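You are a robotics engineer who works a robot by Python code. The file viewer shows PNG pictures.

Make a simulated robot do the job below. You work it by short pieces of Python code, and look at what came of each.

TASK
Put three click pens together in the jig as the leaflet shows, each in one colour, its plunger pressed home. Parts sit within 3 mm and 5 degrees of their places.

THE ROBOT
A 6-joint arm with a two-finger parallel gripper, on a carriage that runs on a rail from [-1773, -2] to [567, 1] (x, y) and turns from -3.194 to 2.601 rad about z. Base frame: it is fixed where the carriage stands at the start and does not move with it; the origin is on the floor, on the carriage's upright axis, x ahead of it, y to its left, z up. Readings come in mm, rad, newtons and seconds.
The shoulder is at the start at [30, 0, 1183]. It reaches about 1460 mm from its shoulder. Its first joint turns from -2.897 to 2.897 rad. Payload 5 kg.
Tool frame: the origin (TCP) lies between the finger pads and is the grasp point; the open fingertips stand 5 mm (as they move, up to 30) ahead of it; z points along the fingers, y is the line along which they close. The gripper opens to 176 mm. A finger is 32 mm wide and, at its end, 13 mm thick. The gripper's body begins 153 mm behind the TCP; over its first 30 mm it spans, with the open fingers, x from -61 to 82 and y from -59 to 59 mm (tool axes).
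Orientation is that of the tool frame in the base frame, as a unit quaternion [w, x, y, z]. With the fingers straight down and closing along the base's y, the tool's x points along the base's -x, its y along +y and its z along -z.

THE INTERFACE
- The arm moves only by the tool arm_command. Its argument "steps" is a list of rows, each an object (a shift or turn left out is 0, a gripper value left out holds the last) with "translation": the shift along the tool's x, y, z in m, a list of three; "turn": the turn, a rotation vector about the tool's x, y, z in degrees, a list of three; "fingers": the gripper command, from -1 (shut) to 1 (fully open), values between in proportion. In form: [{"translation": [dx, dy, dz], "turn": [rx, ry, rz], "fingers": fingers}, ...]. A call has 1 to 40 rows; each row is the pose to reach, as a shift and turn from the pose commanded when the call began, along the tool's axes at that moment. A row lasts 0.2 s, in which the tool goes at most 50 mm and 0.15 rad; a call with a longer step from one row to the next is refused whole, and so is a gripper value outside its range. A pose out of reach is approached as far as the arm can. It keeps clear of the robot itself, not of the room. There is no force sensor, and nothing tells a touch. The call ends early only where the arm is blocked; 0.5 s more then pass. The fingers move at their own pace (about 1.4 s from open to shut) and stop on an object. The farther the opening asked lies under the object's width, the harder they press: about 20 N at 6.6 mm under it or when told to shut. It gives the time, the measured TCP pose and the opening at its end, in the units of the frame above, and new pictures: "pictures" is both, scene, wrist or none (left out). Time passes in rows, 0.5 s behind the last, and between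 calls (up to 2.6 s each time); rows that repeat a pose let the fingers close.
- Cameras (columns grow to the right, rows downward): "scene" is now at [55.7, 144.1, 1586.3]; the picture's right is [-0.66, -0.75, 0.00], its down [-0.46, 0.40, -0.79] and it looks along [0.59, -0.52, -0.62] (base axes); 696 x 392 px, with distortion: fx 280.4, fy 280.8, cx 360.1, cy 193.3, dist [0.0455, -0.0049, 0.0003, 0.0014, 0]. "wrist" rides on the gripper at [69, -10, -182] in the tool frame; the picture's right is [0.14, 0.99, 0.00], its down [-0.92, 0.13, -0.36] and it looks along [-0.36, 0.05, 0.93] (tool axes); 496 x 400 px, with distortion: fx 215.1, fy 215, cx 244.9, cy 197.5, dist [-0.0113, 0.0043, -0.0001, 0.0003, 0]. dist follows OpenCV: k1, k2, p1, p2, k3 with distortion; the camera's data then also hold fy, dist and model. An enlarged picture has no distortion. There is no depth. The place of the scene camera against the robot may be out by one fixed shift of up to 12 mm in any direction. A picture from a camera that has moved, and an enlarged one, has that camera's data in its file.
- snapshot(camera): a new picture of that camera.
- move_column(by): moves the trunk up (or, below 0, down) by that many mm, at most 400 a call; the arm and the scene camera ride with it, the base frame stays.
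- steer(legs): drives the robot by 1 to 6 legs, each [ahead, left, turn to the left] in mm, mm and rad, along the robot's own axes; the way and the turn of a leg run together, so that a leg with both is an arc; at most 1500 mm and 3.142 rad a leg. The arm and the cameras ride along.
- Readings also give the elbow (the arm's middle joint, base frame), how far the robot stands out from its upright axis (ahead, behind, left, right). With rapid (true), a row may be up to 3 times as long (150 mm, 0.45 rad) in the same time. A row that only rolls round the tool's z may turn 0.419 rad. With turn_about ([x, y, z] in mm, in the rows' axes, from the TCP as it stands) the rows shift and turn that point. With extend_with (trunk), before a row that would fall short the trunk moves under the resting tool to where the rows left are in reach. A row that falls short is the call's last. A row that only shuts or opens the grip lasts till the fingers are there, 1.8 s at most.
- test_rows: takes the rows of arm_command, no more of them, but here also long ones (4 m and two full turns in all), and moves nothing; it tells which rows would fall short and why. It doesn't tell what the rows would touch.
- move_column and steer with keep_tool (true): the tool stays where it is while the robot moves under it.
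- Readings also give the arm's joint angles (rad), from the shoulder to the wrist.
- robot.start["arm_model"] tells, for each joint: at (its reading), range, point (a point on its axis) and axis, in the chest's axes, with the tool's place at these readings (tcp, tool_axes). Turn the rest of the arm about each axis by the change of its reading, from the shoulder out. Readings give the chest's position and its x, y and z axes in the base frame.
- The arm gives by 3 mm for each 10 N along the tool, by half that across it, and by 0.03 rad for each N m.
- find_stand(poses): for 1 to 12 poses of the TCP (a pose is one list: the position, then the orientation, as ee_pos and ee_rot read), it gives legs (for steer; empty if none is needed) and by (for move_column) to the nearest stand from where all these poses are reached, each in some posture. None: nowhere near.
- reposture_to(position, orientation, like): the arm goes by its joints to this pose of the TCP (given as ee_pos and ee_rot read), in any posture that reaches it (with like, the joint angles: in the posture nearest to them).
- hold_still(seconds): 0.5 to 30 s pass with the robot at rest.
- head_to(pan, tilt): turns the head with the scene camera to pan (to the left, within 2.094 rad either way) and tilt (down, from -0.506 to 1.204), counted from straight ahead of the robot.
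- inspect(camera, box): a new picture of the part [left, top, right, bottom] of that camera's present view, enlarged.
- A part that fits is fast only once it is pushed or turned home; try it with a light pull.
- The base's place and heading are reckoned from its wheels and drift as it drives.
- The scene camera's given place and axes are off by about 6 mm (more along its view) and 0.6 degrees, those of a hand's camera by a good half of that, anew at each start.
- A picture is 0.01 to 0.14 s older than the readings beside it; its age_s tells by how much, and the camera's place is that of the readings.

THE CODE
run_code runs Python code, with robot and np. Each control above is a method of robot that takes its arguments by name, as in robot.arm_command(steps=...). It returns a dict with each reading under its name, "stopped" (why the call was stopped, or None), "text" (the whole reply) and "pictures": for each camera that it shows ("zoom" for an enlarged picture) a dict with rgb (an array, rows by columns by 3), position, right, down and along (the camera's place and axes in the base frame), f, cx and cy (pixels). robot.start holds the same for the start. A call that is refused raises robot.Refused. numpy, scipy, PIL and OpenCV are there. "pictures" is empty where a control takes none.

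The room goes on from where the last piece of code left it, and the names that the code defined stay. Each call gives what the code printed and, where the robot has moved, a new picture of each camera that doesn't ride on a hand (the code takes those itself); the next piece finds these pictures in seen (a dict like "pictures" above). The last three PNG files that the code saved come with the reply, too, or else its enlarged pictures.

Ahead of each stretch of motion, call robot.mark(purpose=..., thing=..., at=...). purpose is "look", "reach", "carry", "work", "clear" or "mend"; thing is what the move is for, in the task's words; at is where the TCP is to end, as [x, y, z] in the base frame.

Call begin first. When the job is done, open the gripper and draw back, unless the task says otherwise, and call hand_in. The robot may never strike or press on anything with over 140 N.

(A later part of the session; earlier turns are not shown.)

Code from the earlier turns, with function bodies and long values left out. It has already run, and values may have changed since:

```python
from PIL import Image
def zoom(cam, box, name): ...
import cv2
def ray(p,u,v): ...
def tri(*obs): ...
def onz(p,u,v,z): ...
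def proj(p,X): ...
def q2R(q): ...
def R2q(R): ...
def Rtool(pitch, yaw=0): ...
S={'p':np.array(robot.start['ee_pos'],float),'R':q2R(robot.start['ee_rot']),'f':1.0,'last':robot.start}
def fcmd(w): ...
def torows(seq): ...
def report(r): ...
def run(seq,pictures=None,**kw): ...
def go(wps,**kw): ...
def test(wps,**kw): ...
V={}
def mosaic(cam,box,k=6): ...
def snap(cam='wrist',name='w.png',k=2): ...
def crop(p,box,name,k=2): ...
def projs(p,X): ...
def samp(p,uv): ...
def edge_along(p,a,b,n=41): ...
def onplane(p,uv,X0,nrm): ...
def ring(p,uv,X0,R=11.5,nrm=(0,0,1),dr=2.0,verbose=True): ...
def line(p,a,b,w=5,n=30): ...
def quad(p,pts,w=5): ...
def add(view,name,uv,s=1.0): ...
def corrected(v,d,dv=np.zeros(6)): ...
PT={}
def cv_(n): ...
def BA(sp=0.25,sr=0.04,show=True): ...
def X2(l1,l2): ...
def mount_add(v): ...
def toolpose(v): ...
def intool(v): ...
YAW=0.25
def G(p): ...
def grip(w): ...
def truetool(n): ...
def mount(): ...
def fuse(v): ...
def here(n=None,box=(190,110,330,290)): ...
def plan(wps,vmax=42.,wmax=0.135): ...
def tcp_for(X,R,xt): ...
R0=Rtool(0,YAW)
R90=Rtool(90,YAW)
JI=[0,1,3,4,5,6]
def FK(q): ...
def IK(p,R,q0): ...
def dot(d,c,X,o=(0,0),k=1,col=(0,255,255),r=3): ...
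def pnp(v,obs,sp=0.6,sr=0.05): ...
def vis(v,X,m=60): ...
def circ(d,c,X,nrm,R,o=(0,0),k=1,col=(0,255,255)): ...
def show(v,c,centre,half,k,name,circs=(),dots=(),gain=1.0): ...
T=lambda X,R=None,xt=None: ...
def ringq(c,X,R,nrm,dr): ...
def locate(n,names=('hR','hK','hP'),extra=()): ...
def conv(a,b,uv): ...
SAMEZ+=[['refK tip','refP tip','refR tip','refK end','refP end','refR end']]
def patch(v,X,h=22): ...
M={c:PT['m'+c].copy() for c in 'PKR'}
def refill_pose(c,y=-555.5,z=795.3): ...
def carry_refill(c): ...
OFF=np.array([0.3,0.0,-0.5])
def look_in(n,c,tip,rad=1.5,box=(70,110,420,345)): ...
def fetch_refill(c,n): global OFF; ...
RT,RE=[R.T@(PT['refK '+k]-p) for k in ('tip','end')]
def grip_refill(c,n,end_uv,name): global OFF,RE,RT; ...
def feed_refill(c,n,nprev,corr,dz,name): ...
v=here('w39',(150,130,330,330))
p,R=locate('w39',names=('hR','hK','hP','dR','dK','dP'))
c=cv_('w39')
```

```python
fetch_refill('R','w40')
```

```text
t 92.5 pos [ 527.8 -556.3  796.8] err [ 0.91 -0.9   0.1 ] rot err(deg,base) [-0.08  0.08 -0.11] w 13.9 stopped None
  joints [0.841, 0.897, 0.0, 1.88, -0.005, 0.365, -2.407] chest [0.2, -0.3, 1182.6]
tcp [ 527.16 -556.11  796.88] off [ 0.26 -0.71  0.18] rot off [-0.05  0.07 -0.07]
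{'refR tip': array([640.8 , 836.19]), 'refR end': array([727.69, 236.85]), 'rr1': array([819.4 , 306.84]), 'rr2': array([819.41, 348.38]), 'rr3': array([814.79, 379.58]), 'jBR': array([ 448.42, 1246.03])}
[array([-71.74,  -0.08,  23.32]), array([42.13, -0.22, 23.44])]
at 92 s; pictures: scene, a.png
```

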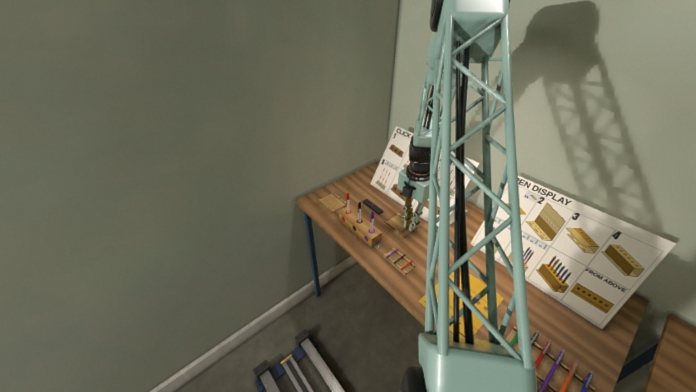

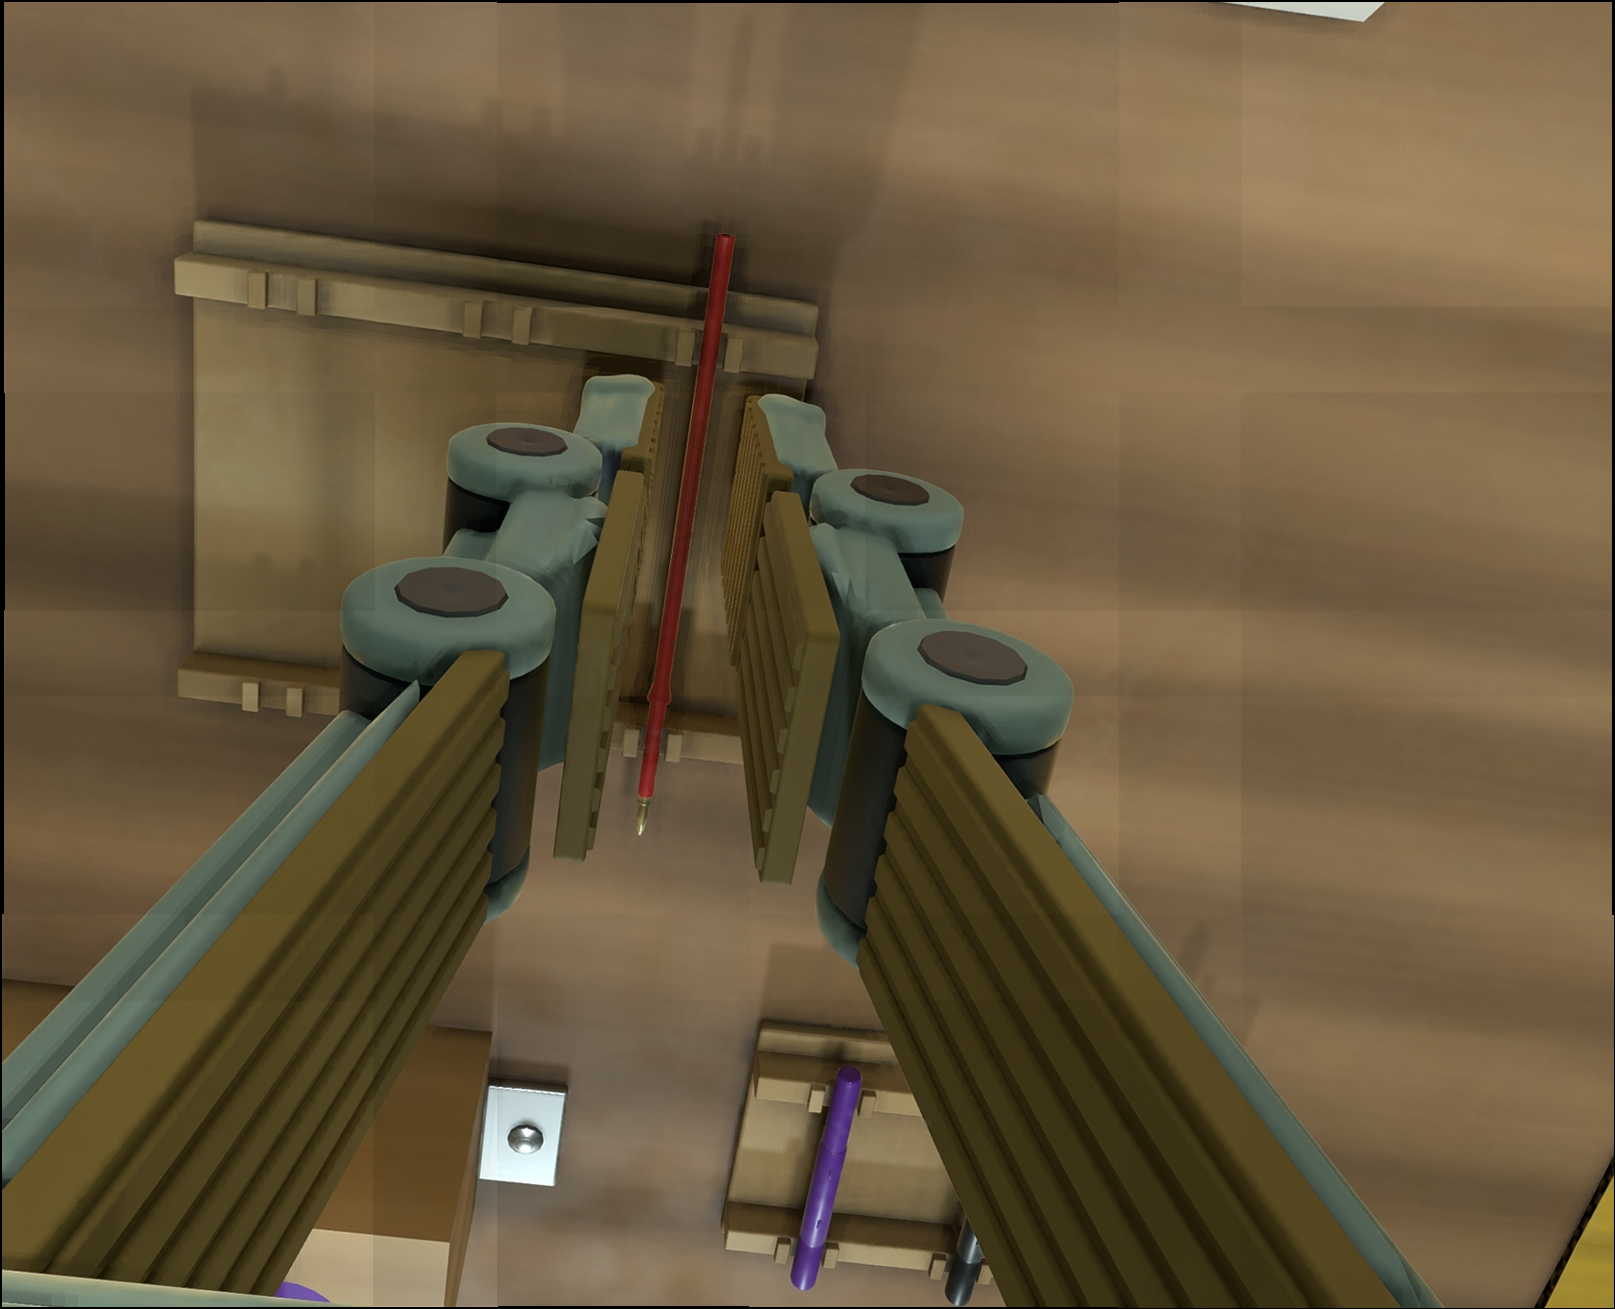

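```python
p,R=locate('w40',extra=[('refR end',(726,236),1),('refR tip',(640,836),1),('rr1',(817,305),1.5),('rr2',(818,345),1.5),('rr3',(813,377),1.5),('jBR',(448,1242),1.5),('plP end',(850,1077),1.5)])
RT,RE=[R.T@(PT['refR '+k]-p) for k in ('tip','end')];print(RT,RE)
def carry_refill(c):
    x=M[c][0];end=G(tcp_for(M[c]+[0,0,6],R0,RT*[1,0,1]));p0=S['p'].copy()
    wps=[(p0+[0,0,55],S['R'],None,24),([p0[0]*0.5+x*0.5,-484,978],Rtool(50,YAW)),([x-4,-386,1005],Rtool(6,YAW)),(end+[0,0,10],R0,None,14),(end,R0,None,8)]
    seq=plan(wps);print('tip path',[np.round(p+R@RT) for p,R,_ in seq if (p+R@RT)[1]>-430])
    return end,seq
r=grip_refill('R','w41',None,'red refill')
p,R,f,fs=look_in('42','R',RT,0.5)
```

```text
located ['refR end', 'refR tip', 'rr1', 'rr2', 'rr3', 'jBR', 'plP end'] tcp [ 526.92 -555.94  797.1 ] off [ 0.02 -0.54  0.4 ] rot off [-0.05  0.08 -0.1 ] res 2.21
[-71.57  -0.28  23.54] [42.3  -0.48 23.65]
t 93.2 pos [ 527.8 -556.2  797. ] err [ 0.91 -0.8   0.3 ] rot err(deg,base) [-0.08  0.08 -0.11] w 3.2 stopped None
  joints [0.841, 0.897, 0.0, 1.88, -0.005, 0.365, -2.407] chest [0.1, -0.2, 1182.6]
moved at the grip [0. 0. 0.]
tcp [ 527.16 -556.02  797.08] off [ 0.27 -0.62  0.38] rot off [-0.06  0.07 -0.07]
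tip path [array([ 662., -426.,  916.]), array([ 678., -419.,  918.]), array([ 694., -413.,  922.]), array([ 709., -406.,  928.]), array([ 719., -400.,  929.]), array([ 722., -395.,  924.]), array([ 722., -394.,  918.]), array([ 722., -394.,  915.])]
t 97.4 pos [ 722.1 -371.8  985.1] err [ 0.14 -1.32 -1.72] rot err(deg,base) [-0.23  0.11  0.09] w 3.2 stopped None
  joints [0.054, 1.084, 0.0, 1.946, -1.628, 1.567, -0.113] chest [0.3, -0.2, 1182.6]
tcp [ 722.51 -371.27  985.52] off [ 0.54 -0.79 -1.29] rot off [-0.19  0.08  0.01]
located ['hR', 'hK'] tcp [ 722.49 -370.7   985.35] off [ 0.53 -0.23 -1.46] rot off [-0.17  0.08  0.  ] res 0.17
tip - mouth [-0.06 -0.44  5.61]
scene ['hR'] [ 0.02  0.02 -0.    0.11 -0.14  0.01]
at 97 s; pictures: scene, a.png, b.png, c.png
```

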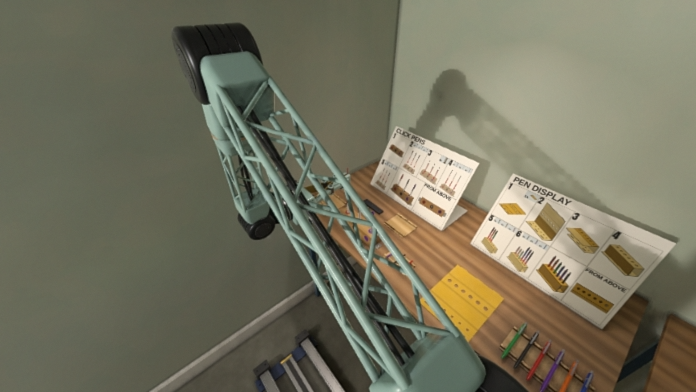

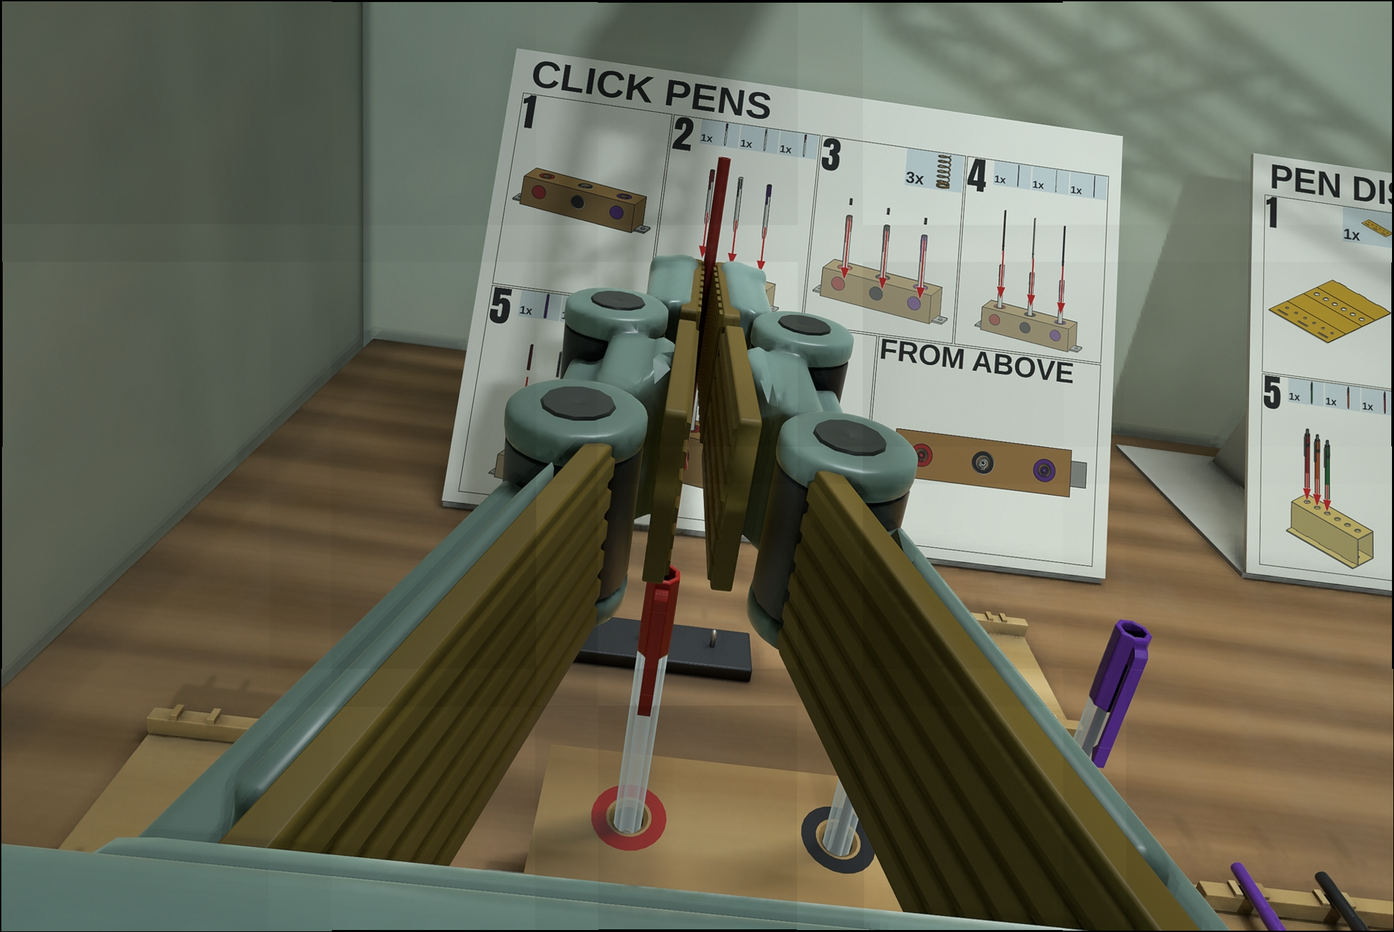

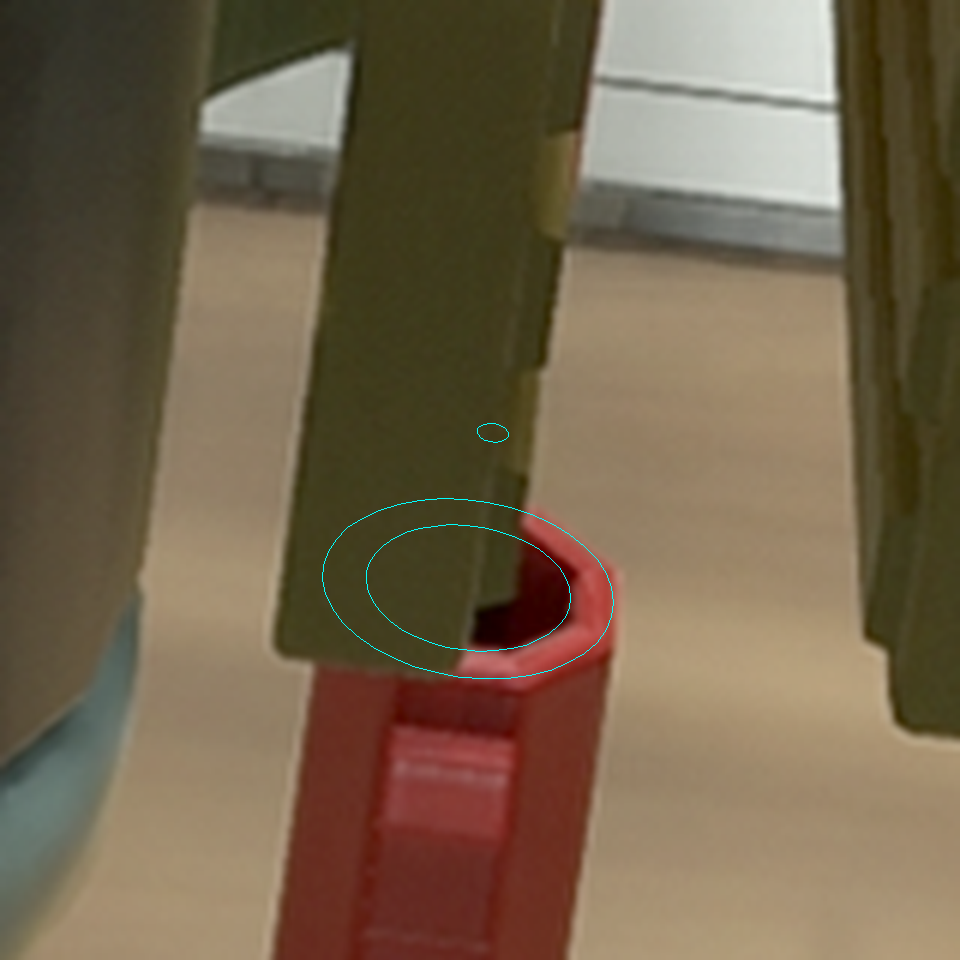

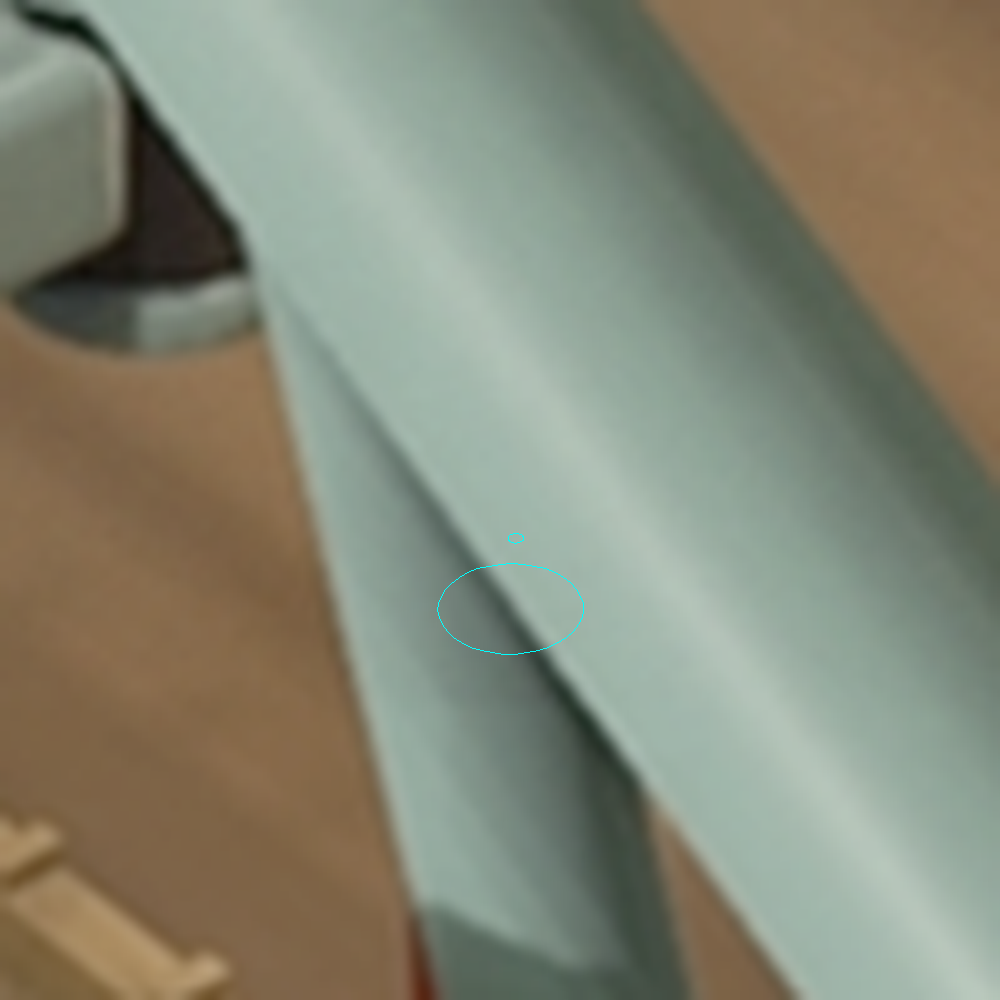

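```python
feed_refill('R','w43','w42',(0,0.3),56,'red refill')
```

```text
t 99.2 pos [ 722.1 -370.7  930.3] err [ 0.14 -0.52 -0.52] rot err(deg,base) [ 0.   -0.11  0.09] w 3.2 stopped None
  joints [0.054, 1.168, 0.0, 1.909, -1.634, 1.566, -0.063] chest [0.2, -0.2, 1182.6]
tcp [ 721.97 -370.44  930.27] off [ 0.01 -0.26 -0.55] rot off [ 0.05 -0.11  0.14]
located ['hR', 'dR'] tcp [ 722.37 -370.34  930.06] off [ 0.41 -0.17 -0.76] rot off [ 0.06 -0.12  0.15] res 0.11
tip - mouth [  0.11   0.21 -49.78]
at 99 s; pictures: scene, a.png, c.png
```

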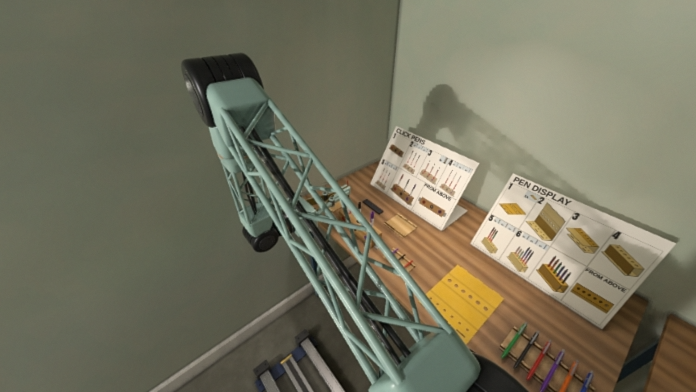

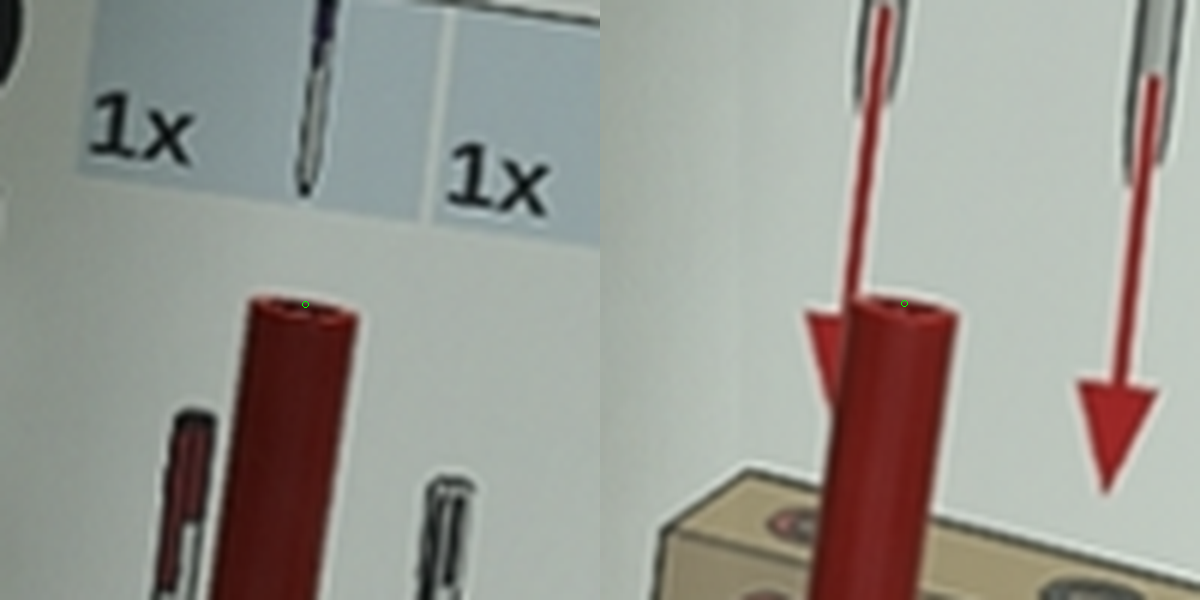

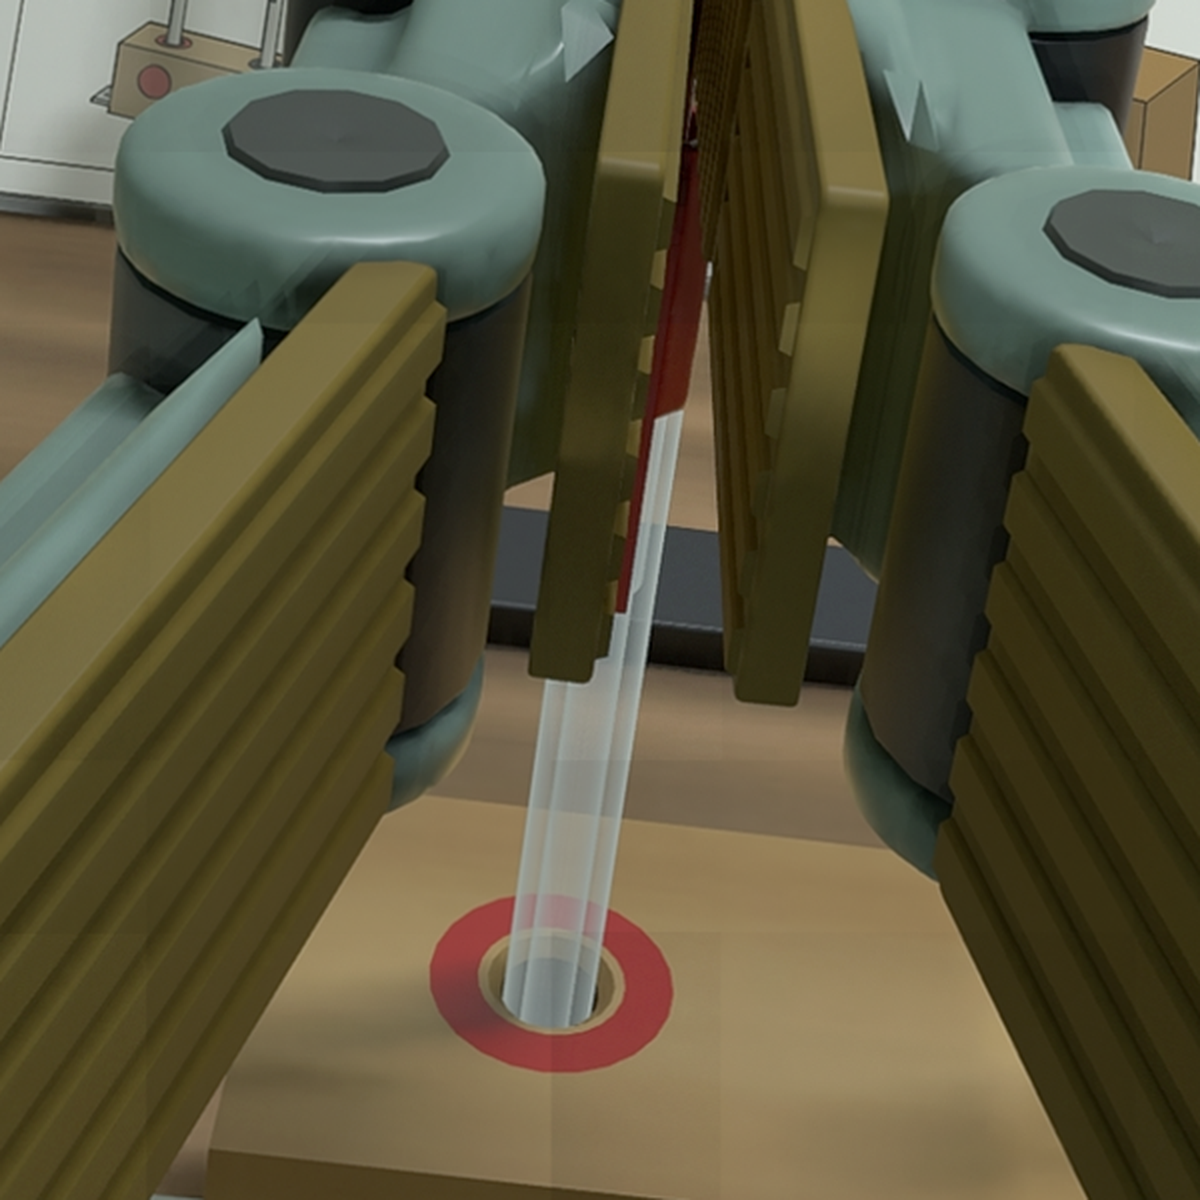

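```python
robot.mark(purpose='clear',thing='red refill',at=S['p'].tolist())
r=grip(16)
v=here('w44',(150,130,480,340));p,R=locate('w44',names=('hR','hK','hP','dR','dK','dP'));c=cv_('w44')
Image.fromarray(v['rgb']).save('a.png')
# plan view of the plunger rack, rectified at the plungers' height
def rect(n,x0,x1,y0,y1,z,s=10):
    c=cv_(n);gx,gy=np.meshgrid(np.arange(x1,x0,-1/s),np.arange(y0,y1,1/s))
    uv=projs(c,np.c_[gx.ravel(),gy.ravel(),np.full(gx.size,z)]).reshape(*gx.shape,2).astype(np.float32)
    return cv2.remap(V[n]['rgb'],uv[...,0],uv[...,1],cv2.INTER_CUBIC)
Image.fromarray(rect('w25',385,500,-440,-368,775)).save('b.png')
crop(V['w0'],(590,20,830,130),'c.png',6)
```

```text
t 100.0 pos [ 721.8 -371.   930.3] err [-0.16 -0.82 -0.52] rot err(deg,base) [ 0.   -0.23  0.21] w 16.1 stopped None
  joints [0.054, 1.168, 0.0, 1.909, -1.634, 1.566, -0.061] chest [0.1, -0.2, 1182.6]
tcp [ 721.68 -370.72  930.28] off [-0.29 -0.54 -0.54] rot off [ 0.07 -0.16  0.18]
located ['hR', 'dR', 'dK'] tcp [ 722.19 -370.67  929.64] off [ 0.22 -0.49 -1.18] rot off [ 0.08 -0.16  0.2 ] res 0.19
at 100 s; pictures: scene, a.png, b.png, c.png
```

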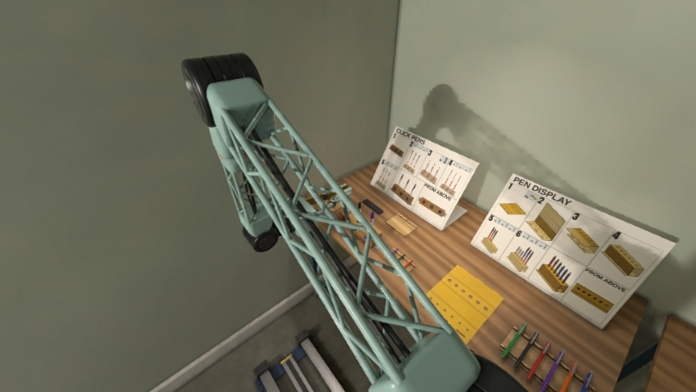

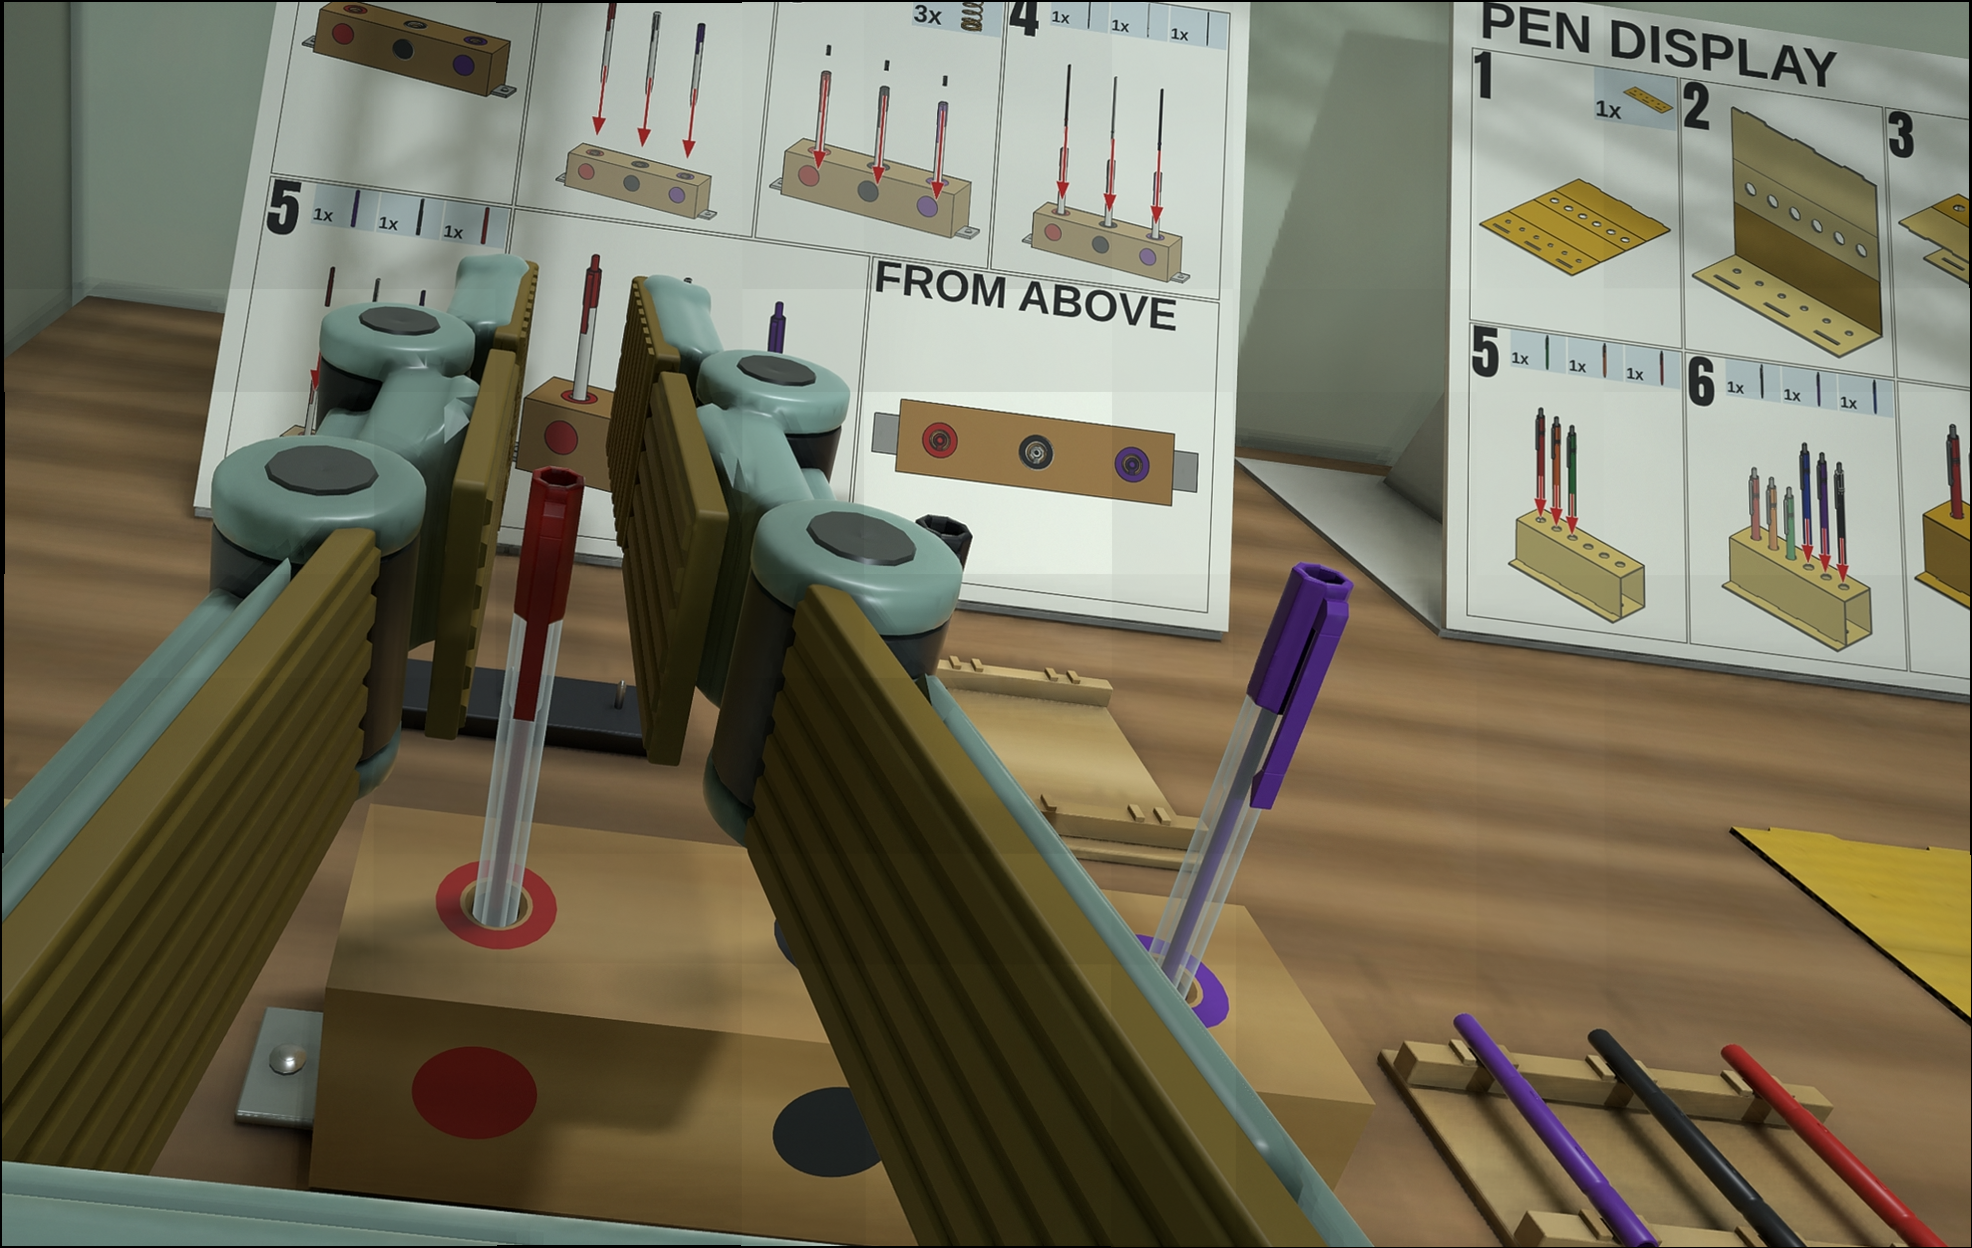

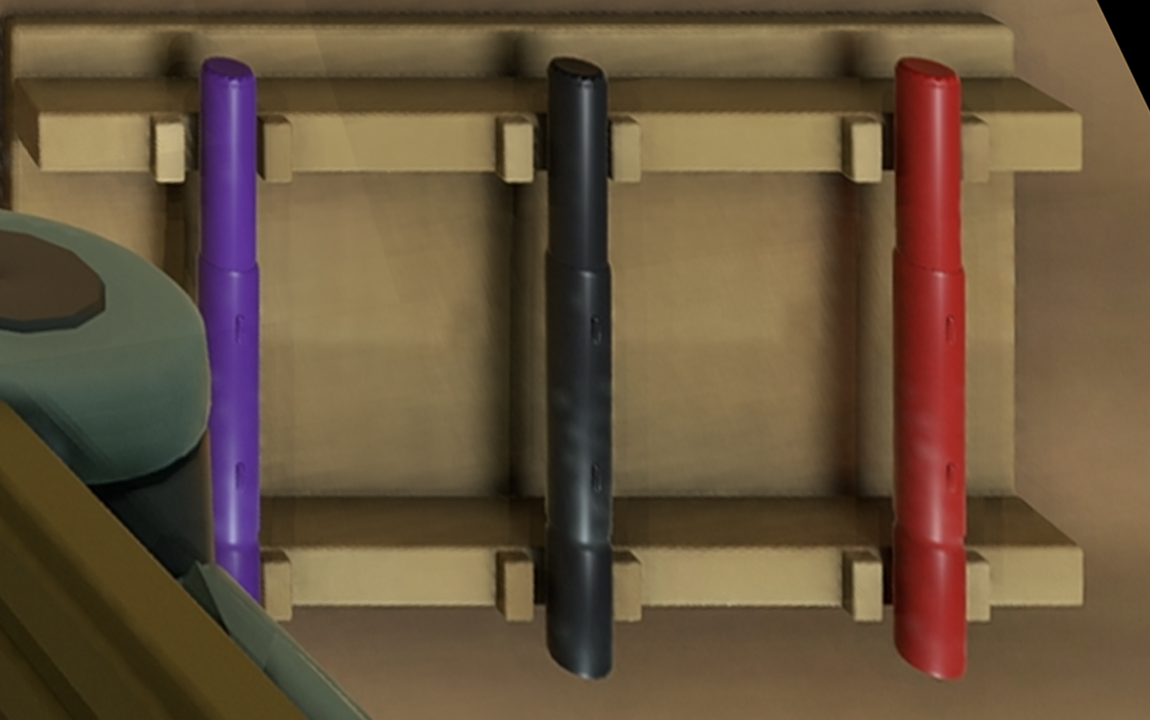

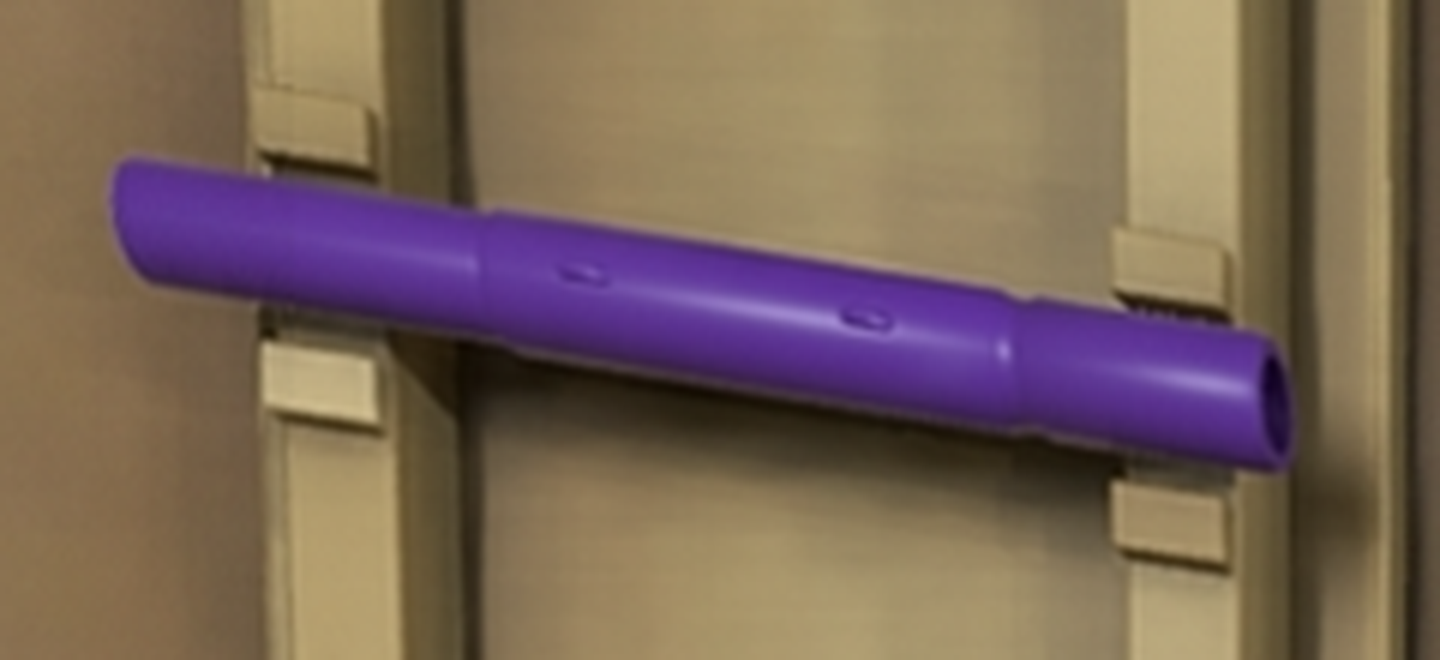

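```python
o=lambda x,y: projs(cv_('w25'),[500-x/10,-440+y/10,775])[0]
for n,a,b in (('pr_bl0',(40,114),None),('pr_br0',(1082,113),(1565,283)),('pr_br1',(1082,171),(1561,303)),('pr_fr0',(1083,548),(1509,428)),('pr_fr1',(1083,605),(1504,447))):
    add('w25',n,o(*a),1.5)
    if b: add('w27',n,b,1.5)
for n,u in (('pr_br0',(866,1137)),('pr_br1',(855,1151)),('pr_fr1',(757,1251))): add('w19',n,conv('w19b','w19',u),2)
SAMEZ+=[['pr_br0','pr_br1','pr_fr0','pr_fr1'],['plP end','plK end','plR end'],['plP tip','plK tip','plR tip']]
add('w44','mP',(1323,577),1);add('w44','mR',(558,480),1)
for n,u in (('plP end',(1463,1022)),('plK end',(1598,1037)),('plR end',(1731,1053))): add('w44',n,u,2)
for n,u in (('plP end',(1270,221)),('plK end',(1394,240)),('plR end',(1515,258)),('plP tip',(1215,418)),('plK tip',(1331,434)),('plR tip',(1446,451))): add('w27',n,u,1.5)
BA(sp=0.55,sr=0.04,show=['m','plP','plK','plR','pr_'])
q0=np.array(S['last']['joint angles'])[JI]
for pitch in (90,85,80):
  for x in (407,442,477):
    q=q0
    for t in np.linspace(0,1,25): q=IK(S['p']*(1-t)+t*np.array([x,-402,797]),Rtool(pitch*t,YAW),q)
    print(pitch,x,q)
```

```text
cost 157.9 n 765
wrist [ 0.2  -0.21  0.01  0.79 -2.52 -1.65] sd [0.04 0.02 0.02 0.5  0.22 0.21]
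scene [-0.34  0.49 -0.79  5.91 -0.57  4.34] sd [0.14 0.11 0.09 2.3  2.74 1.67]
s0 dv [ 0.   -0.01  0.   -0.01 -0.01 -0.06] rms 1.39 []
s1 dv [-0.01 -0.01 -0.   -0.1   0.13 -0.03] rms 0.99 []
s12 dv [-0.    0.   -0.    0.02  0.01  0.05] rms 0.4 []
s2 dv [ 0.01  0.   -0.    0.01 -0.04  0.  ] rms 0.57 []
s27 dv [ 0.    0.    0.    0.   -0.02  0.02] rms 0.05 []
s28 dv [-0.    0.    0.   -0.01  0.01  0.02] rms 0.08 []
s32 dv [ 0.01  0.   -0.    0.01 -0.1   0.01] rms 0.04 []
s37 dv [ 0.01  0.01  0.    0.08 -0.06  0.  ] rms 0.05 []
s4 dv [-0.02 -0.   -0.   -0.03  0.17 -0.04] rms 1.08 []
s42 dv [ 0.01  0.01 -0.    0.1  -0.13  0.01] rms 0.07 []
s6 dv [-0.01 -0.   -0.   -0.05  0.05  0.02] rms 1.3 []
w0 dv [-0.02 -0.   -0.   -0.51  0.23  0.39] rms 1.17 []
w1 dv [ 0.   -0.02 -0.04 -0.04 -0.07  0.12] rms 0.75 []
w10 dv [-0.    0.    0.02  0.04  0.04 -0.7 ] rms 0.52 []
w11 dv [ 0.01  0.02  0.04 -0.81 -0.96 -0.34] rms 1.08 []
w12 dv [-0.   -0.01 -0.05  0.38 -0.29 -0.42] rms 1.08 []
w13 dv [-0.02  0.01 -0.   -0.19  0.66 -0.61] rms 0.55 []
w14 dv [ 0.01  0.    0.    0.16 -0.53 -0.38] rms 0.04 []
w15 dv [-0.    0.   -0.   -0.04  0.32 -0.4 ] rms 0.1 []
w16 dv [ 0.   -0.01 -0.02  0.04 -0.02  0.38] rms 0.7 []
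w17 dv [ 0.01 -0.01 -0.01 -0.29 -0.49  0.  ] rms 0.07 []
w18 dv [ 0.02 -0.01 -0.01 -0.4  -0.69  0.15] rms 0.1 []
w19 dv [ 0.02  0.01 -0.01  0.2  -0.33 -0.3 ] rms 1.19 []
w2 dv [-0.   -0.    0.02  0.58 -0.01  0.06] rms 0.93 []
w20 dv [ 0.01  0.   -0.01  0.17 -0.16  0.06] rms 0.12 []
w21 dv [-0.02  0.01  0.01  0.52  0.59  0.18] rms 0.06 []
w22 dv [ 0.01 -0.01  0.   -0.41 -0.35 -0.15] rms 0.08 []
w23 dv [-0.01 -0.02 -0.01 -0.77  0.33 -0.04] rms 0.09 []
w24 dv [-0.   -0.02 -0.01 -0.78  0.07  0.04] rms 0.07 []
w25 dv [-0.01 -0.    0.04  0.57  0.17  0.37] rms 1.15 []
w26 dv [ 0.    0.01 -0.    0.45 -0.07  0.23] rms 0.04 []
w27 dv [ 0.04 -0.03 -0.   -0.57 -0.29 -0.27] rms 0.6 []
w28 dv [-0.    0.02  0.01  0.61  0.01  0.56] rms 0.11 []
w29 dv [-0.    0.03  0.    0.73 -0.12  0.76] rms 0.62 []
w3 dv [-0.   -0.02 -0.01 -0.47  0.21  1.19] rms 0.45 []
w30 dv [ 0.    0.    0.02  0.17 -0.03  0.34] rms 0.81 []
w32 dv [-0.01 -0.04 -0.03 -0.5   0.38 -0.35] rms 0.36 []
w33 dv [-0.    0.01  0.05 -0.24 -0.05 -0.03] rms 0.19 []
w34 dv [-0.01 -0.    0.   -0.12  0.3  -0.14] rms 0.03 []
w35 dv [-0.    0.    0.01  0.15 -0.1  -0.47] rms 0.42 []
w37 dv [ 0.01  0.01  0.    0.38 -0.38  0.26] rms 0.15 []
w38 dv [ 0.01 -0.01  0.   -0.28 -0.41  0.16] rms 0.03 []
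w39 dv [ 0.01 -0.01  0.01 -0.41 -0.07  0.39] rms 0.16 []
w4 dv [-0.02  0.02  0.03  0.25  0.53 -0.45] rms 0.58 []
w40 dv [-0.01 -0.    0.01  0.2   0.27 -0.09] rms 0.67 []
w42 dv [-0.01  0.    0.    0.05  0.25 -0.42] rms 0.14 []
w43 dv [-0.   -0.01  0.   -0.34  0.07 -0.01] rms 0.06 []
w44 dv [-0.01 -0.05 -0.04 -0.45  0.28 -0.03] rms 0.87 []
w5 dv [-0.    0.   -0.01  0.36  0.12  0.07] rms 0.41 []
w6 dv [ 0.   -0.   -0.    0.37  0.08 -0.02] rms 0.43 []
w7 dv [-0.02  0.05 -0.   -0.21  0.66 -0.52] rms 0.93 []
w8 dv [ 0.02  0.03  0.03  0.57 -0.12  0.68] rms 0.64 []
w9 dv [-0.    0.   -0.02  0.86 -0.25  0.02] rms 0.74 []
plP end [ 477.27 -432.82  774.86] [0.55 0.23 0.2 ]
plP tip [ 477.13 -374.55  775.25] [0.58 0.25 0.25]
plK end [ 442.31 -432.8   774.85] [0.57 0.24 0.21]
plR end [ 407.39 -432.77  774.86] [0.59 0.25 0.21]
plK tip [ 441.97 -374.84  775.25] [0.67 0.41 0.26]
plR tip [ 407.14 -374.82  775.25] [0.63 0.31 0.26]
mR [ 722.4  -393.98  908.25] [0.5  0.23 0.17]
mK [ 652.23 -394.06  908.25] [0.5  0.18 0.17]
mP [ 581.89 -394.55  908.27] [0.51 0.18 0.16]
pr_br0 [ 389.47 -427.45  772.15] [0.74 0.39 0.49]
pr_br1 [ 389.05 -421.66  772.14] [0.75 0.4  0.49]
pr_fr0 [ 389.23 -383.26  772.15] [0.74 0.45 0.5 ]
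pr_fr1 [ 388.81 -377.44  772.15] [0.75 0.47 0.49]
90 407 [ 0.82  0.81  2.32 -3.14 -0.01  0.75]
90 442 [ 0.77  0.81  2.27  0.    0.06 -2.35]
90 477 [ 0.73  0.82  2.21 -0.    0.11 -2.31]
85 407 [ 0.78  0.81  2.37 -2.55  0.11  0.2 ]
85 442 [ 0.74  0.81  2.31 -2.12  0.08 -0.19]
85 477 [ 0.7   0.82  2.26 -1.37  0.07 -0.9 ]
80 407 [ 0.74  0.81  2.41 -2.56  0.23  0.25]
80 442 [ 0.7   0.81  2.35 -2.37  0.19  0.1 ]
80 477 [ 0.66  0.82  2.29 -2.09  0.16 -0.15]
at 100 s; pictures: none, as the robot has not moved
```

```python
for x in (407,442,477):
    q=q0;out=[]
    for t in np.linspace(0,1,25): q=IK(S['p']*(1-t)+t*np.array([x,-402,797+148+45]),Rtool(90*t,YAW),q)
    print(x,q,IK(np.array([x,-402,797+148]),R90,q))
for x in (582,652,722): print(x,IK(np.array([x,-372,930+148]),R0,q0),IK(np.array([x,-372,960+148]),R0,q0))
wps=[(S['p']+[0,12,30],Rtool(5,YAW),None,25),([560,-385,990],Rtool(50,YAW)),([407,-402,990],R90)]
test(wps)
```

```text
407 [ 0.82  0.47  2.29 -0.    0.38 -2.39] [ 0.82  0.54  2.31 -0.    0.29 -2.39]
442 [ 0.77  0.49  2.24 -0.    0.42 -2.35] [ 0.77  0.56  2.26 -0.    0.32 -2.35]
477 [ 0.73  0.51  2.18 -0.    0.45 -2.31] [ 0.73  0.58  2.2  -0.    0.36 -2.31]
582 [ 0.07  0.9   2.31 -1.65  1.58  0.06] [ 0.07  0.85  2.32 -1.65  1.57  0.02]
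652 [ 0.06  0.91  2.15 -1.64  1.57 -0.07] [ 0.06  0.86  2.16 -1.64  1.56 -0.11]
722 [ 0.06  0.94  2.   -1.63  1.56 -0.21] [ 0.06  0.89  2.   -1.63  1.56 -0.24]
every row is in reach
at 100 s; pictures: scene
```

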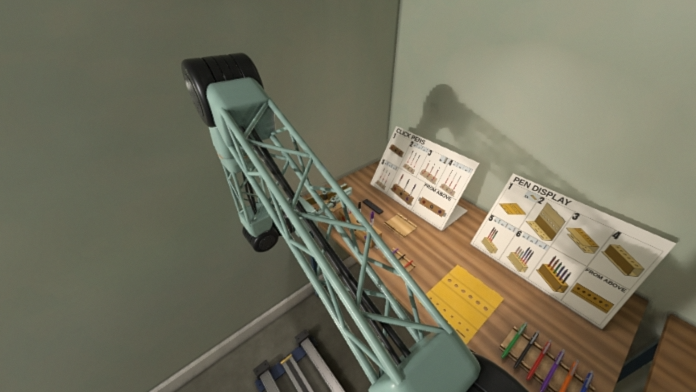

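```python
M={c:PT['m'+c].copy() for c in 'PKR'}
robot.mark(purpose='reach',thing='red plunger',at=[407.2,-402.4,797])
wps=[(S['p']+[0,12,30],Rtool(5,YAW),None,25),([560,-385,985],Rtool(50,YAW)),([407,-402.4,980],R90)]
r=go(wps)
z0=r['chest position'][2]
r=robot.move_column(by=-148);print(r['text'])
S['last']=r;S['p']=S['p']+[0,0,r['chest position'][2]-z0]
v=here('w45',(20,90,400,300));p,R=locate('w45');Image.fromarray(v['rgb']).save('a.png')
print([R.T@(PT['plR '+k]-p) for k in ('tip','end')])
```

```text
t 103.9 pos [ 407.9 -404.   979.8] err [ 0.9 -1.6 -0.2] rot err(deg,base) [ 0.16 -0.16  0.07] w 16.1 stopped None
  joints [0.82, 0.487, 0.0, 2.293, 0.007, 0.361, -2.403] chest [0.4, -0.1, 1182.6]
time_s: 106.2
ee_pos: [406.1, -403.2, 832.9]
ee_rot: [0.001, 0.71, -0.705, -0.001]
gripper_width: 16.1
joint angles: [0.819, 0.485, 0.0, 2.293, -0.002, 0.363, -2.393]
elbow: [265.3, -248.8, 1587.5]
trunk travel left (down, up): [-2.0, 348.0]
robot x, y, heading: [-2.2, -3.6, 0.001]
stands out: [797.0, 2003.0, 357.0, 492.0]
chest position: [-0.2, -1.0, 1035.8]
chest axes: [[1.0, 0.0, 0.0], [0.0, 1.0, 0.0], [0.0, 0.0, 1.0]]
head pan, tilt: [-0.717, 0.663]
tcp [ 406.3  -402.37  832.63] off [-0.7   0.03 -0.57] rot off [-0.02  0.08  0.05]
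located ['hP'] tcp [ 406.74 -402.81  832.77] off [-0.26 -0.41 -0.43] rot off [-0.03  0.07  0.04] res 0.04
[array([-28.02,  -0.61,  57.5 ]), array([29.93, -0.57, 57.93])]
at 106 s; pictures: scene
```

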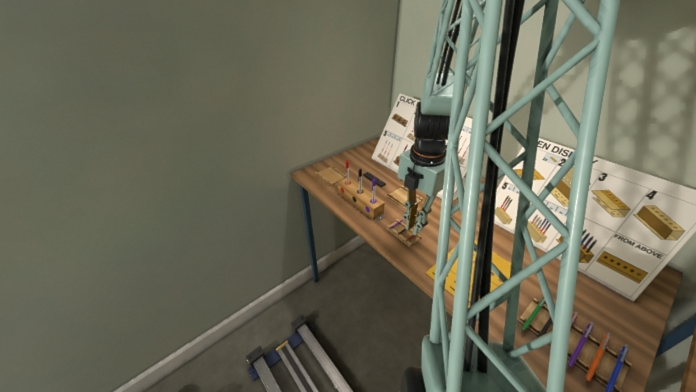

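```python
c=cv_('w45');f=show(v,c,[425,-402,775],330,2,'a.png',dots=[PT[k] for k in ('plR tip','plR end','plK tip','plK end','plP tip','plP end','pr_br0','pr_br1','pr_fr0','pr_fr1')])
V['s45']=mosaic('scene',[330,160,446,260]);Image.fromarray(V['s45']['rgb']).save('b.png')
```

```text
at 106 s; pictures: a.png, b.png
```

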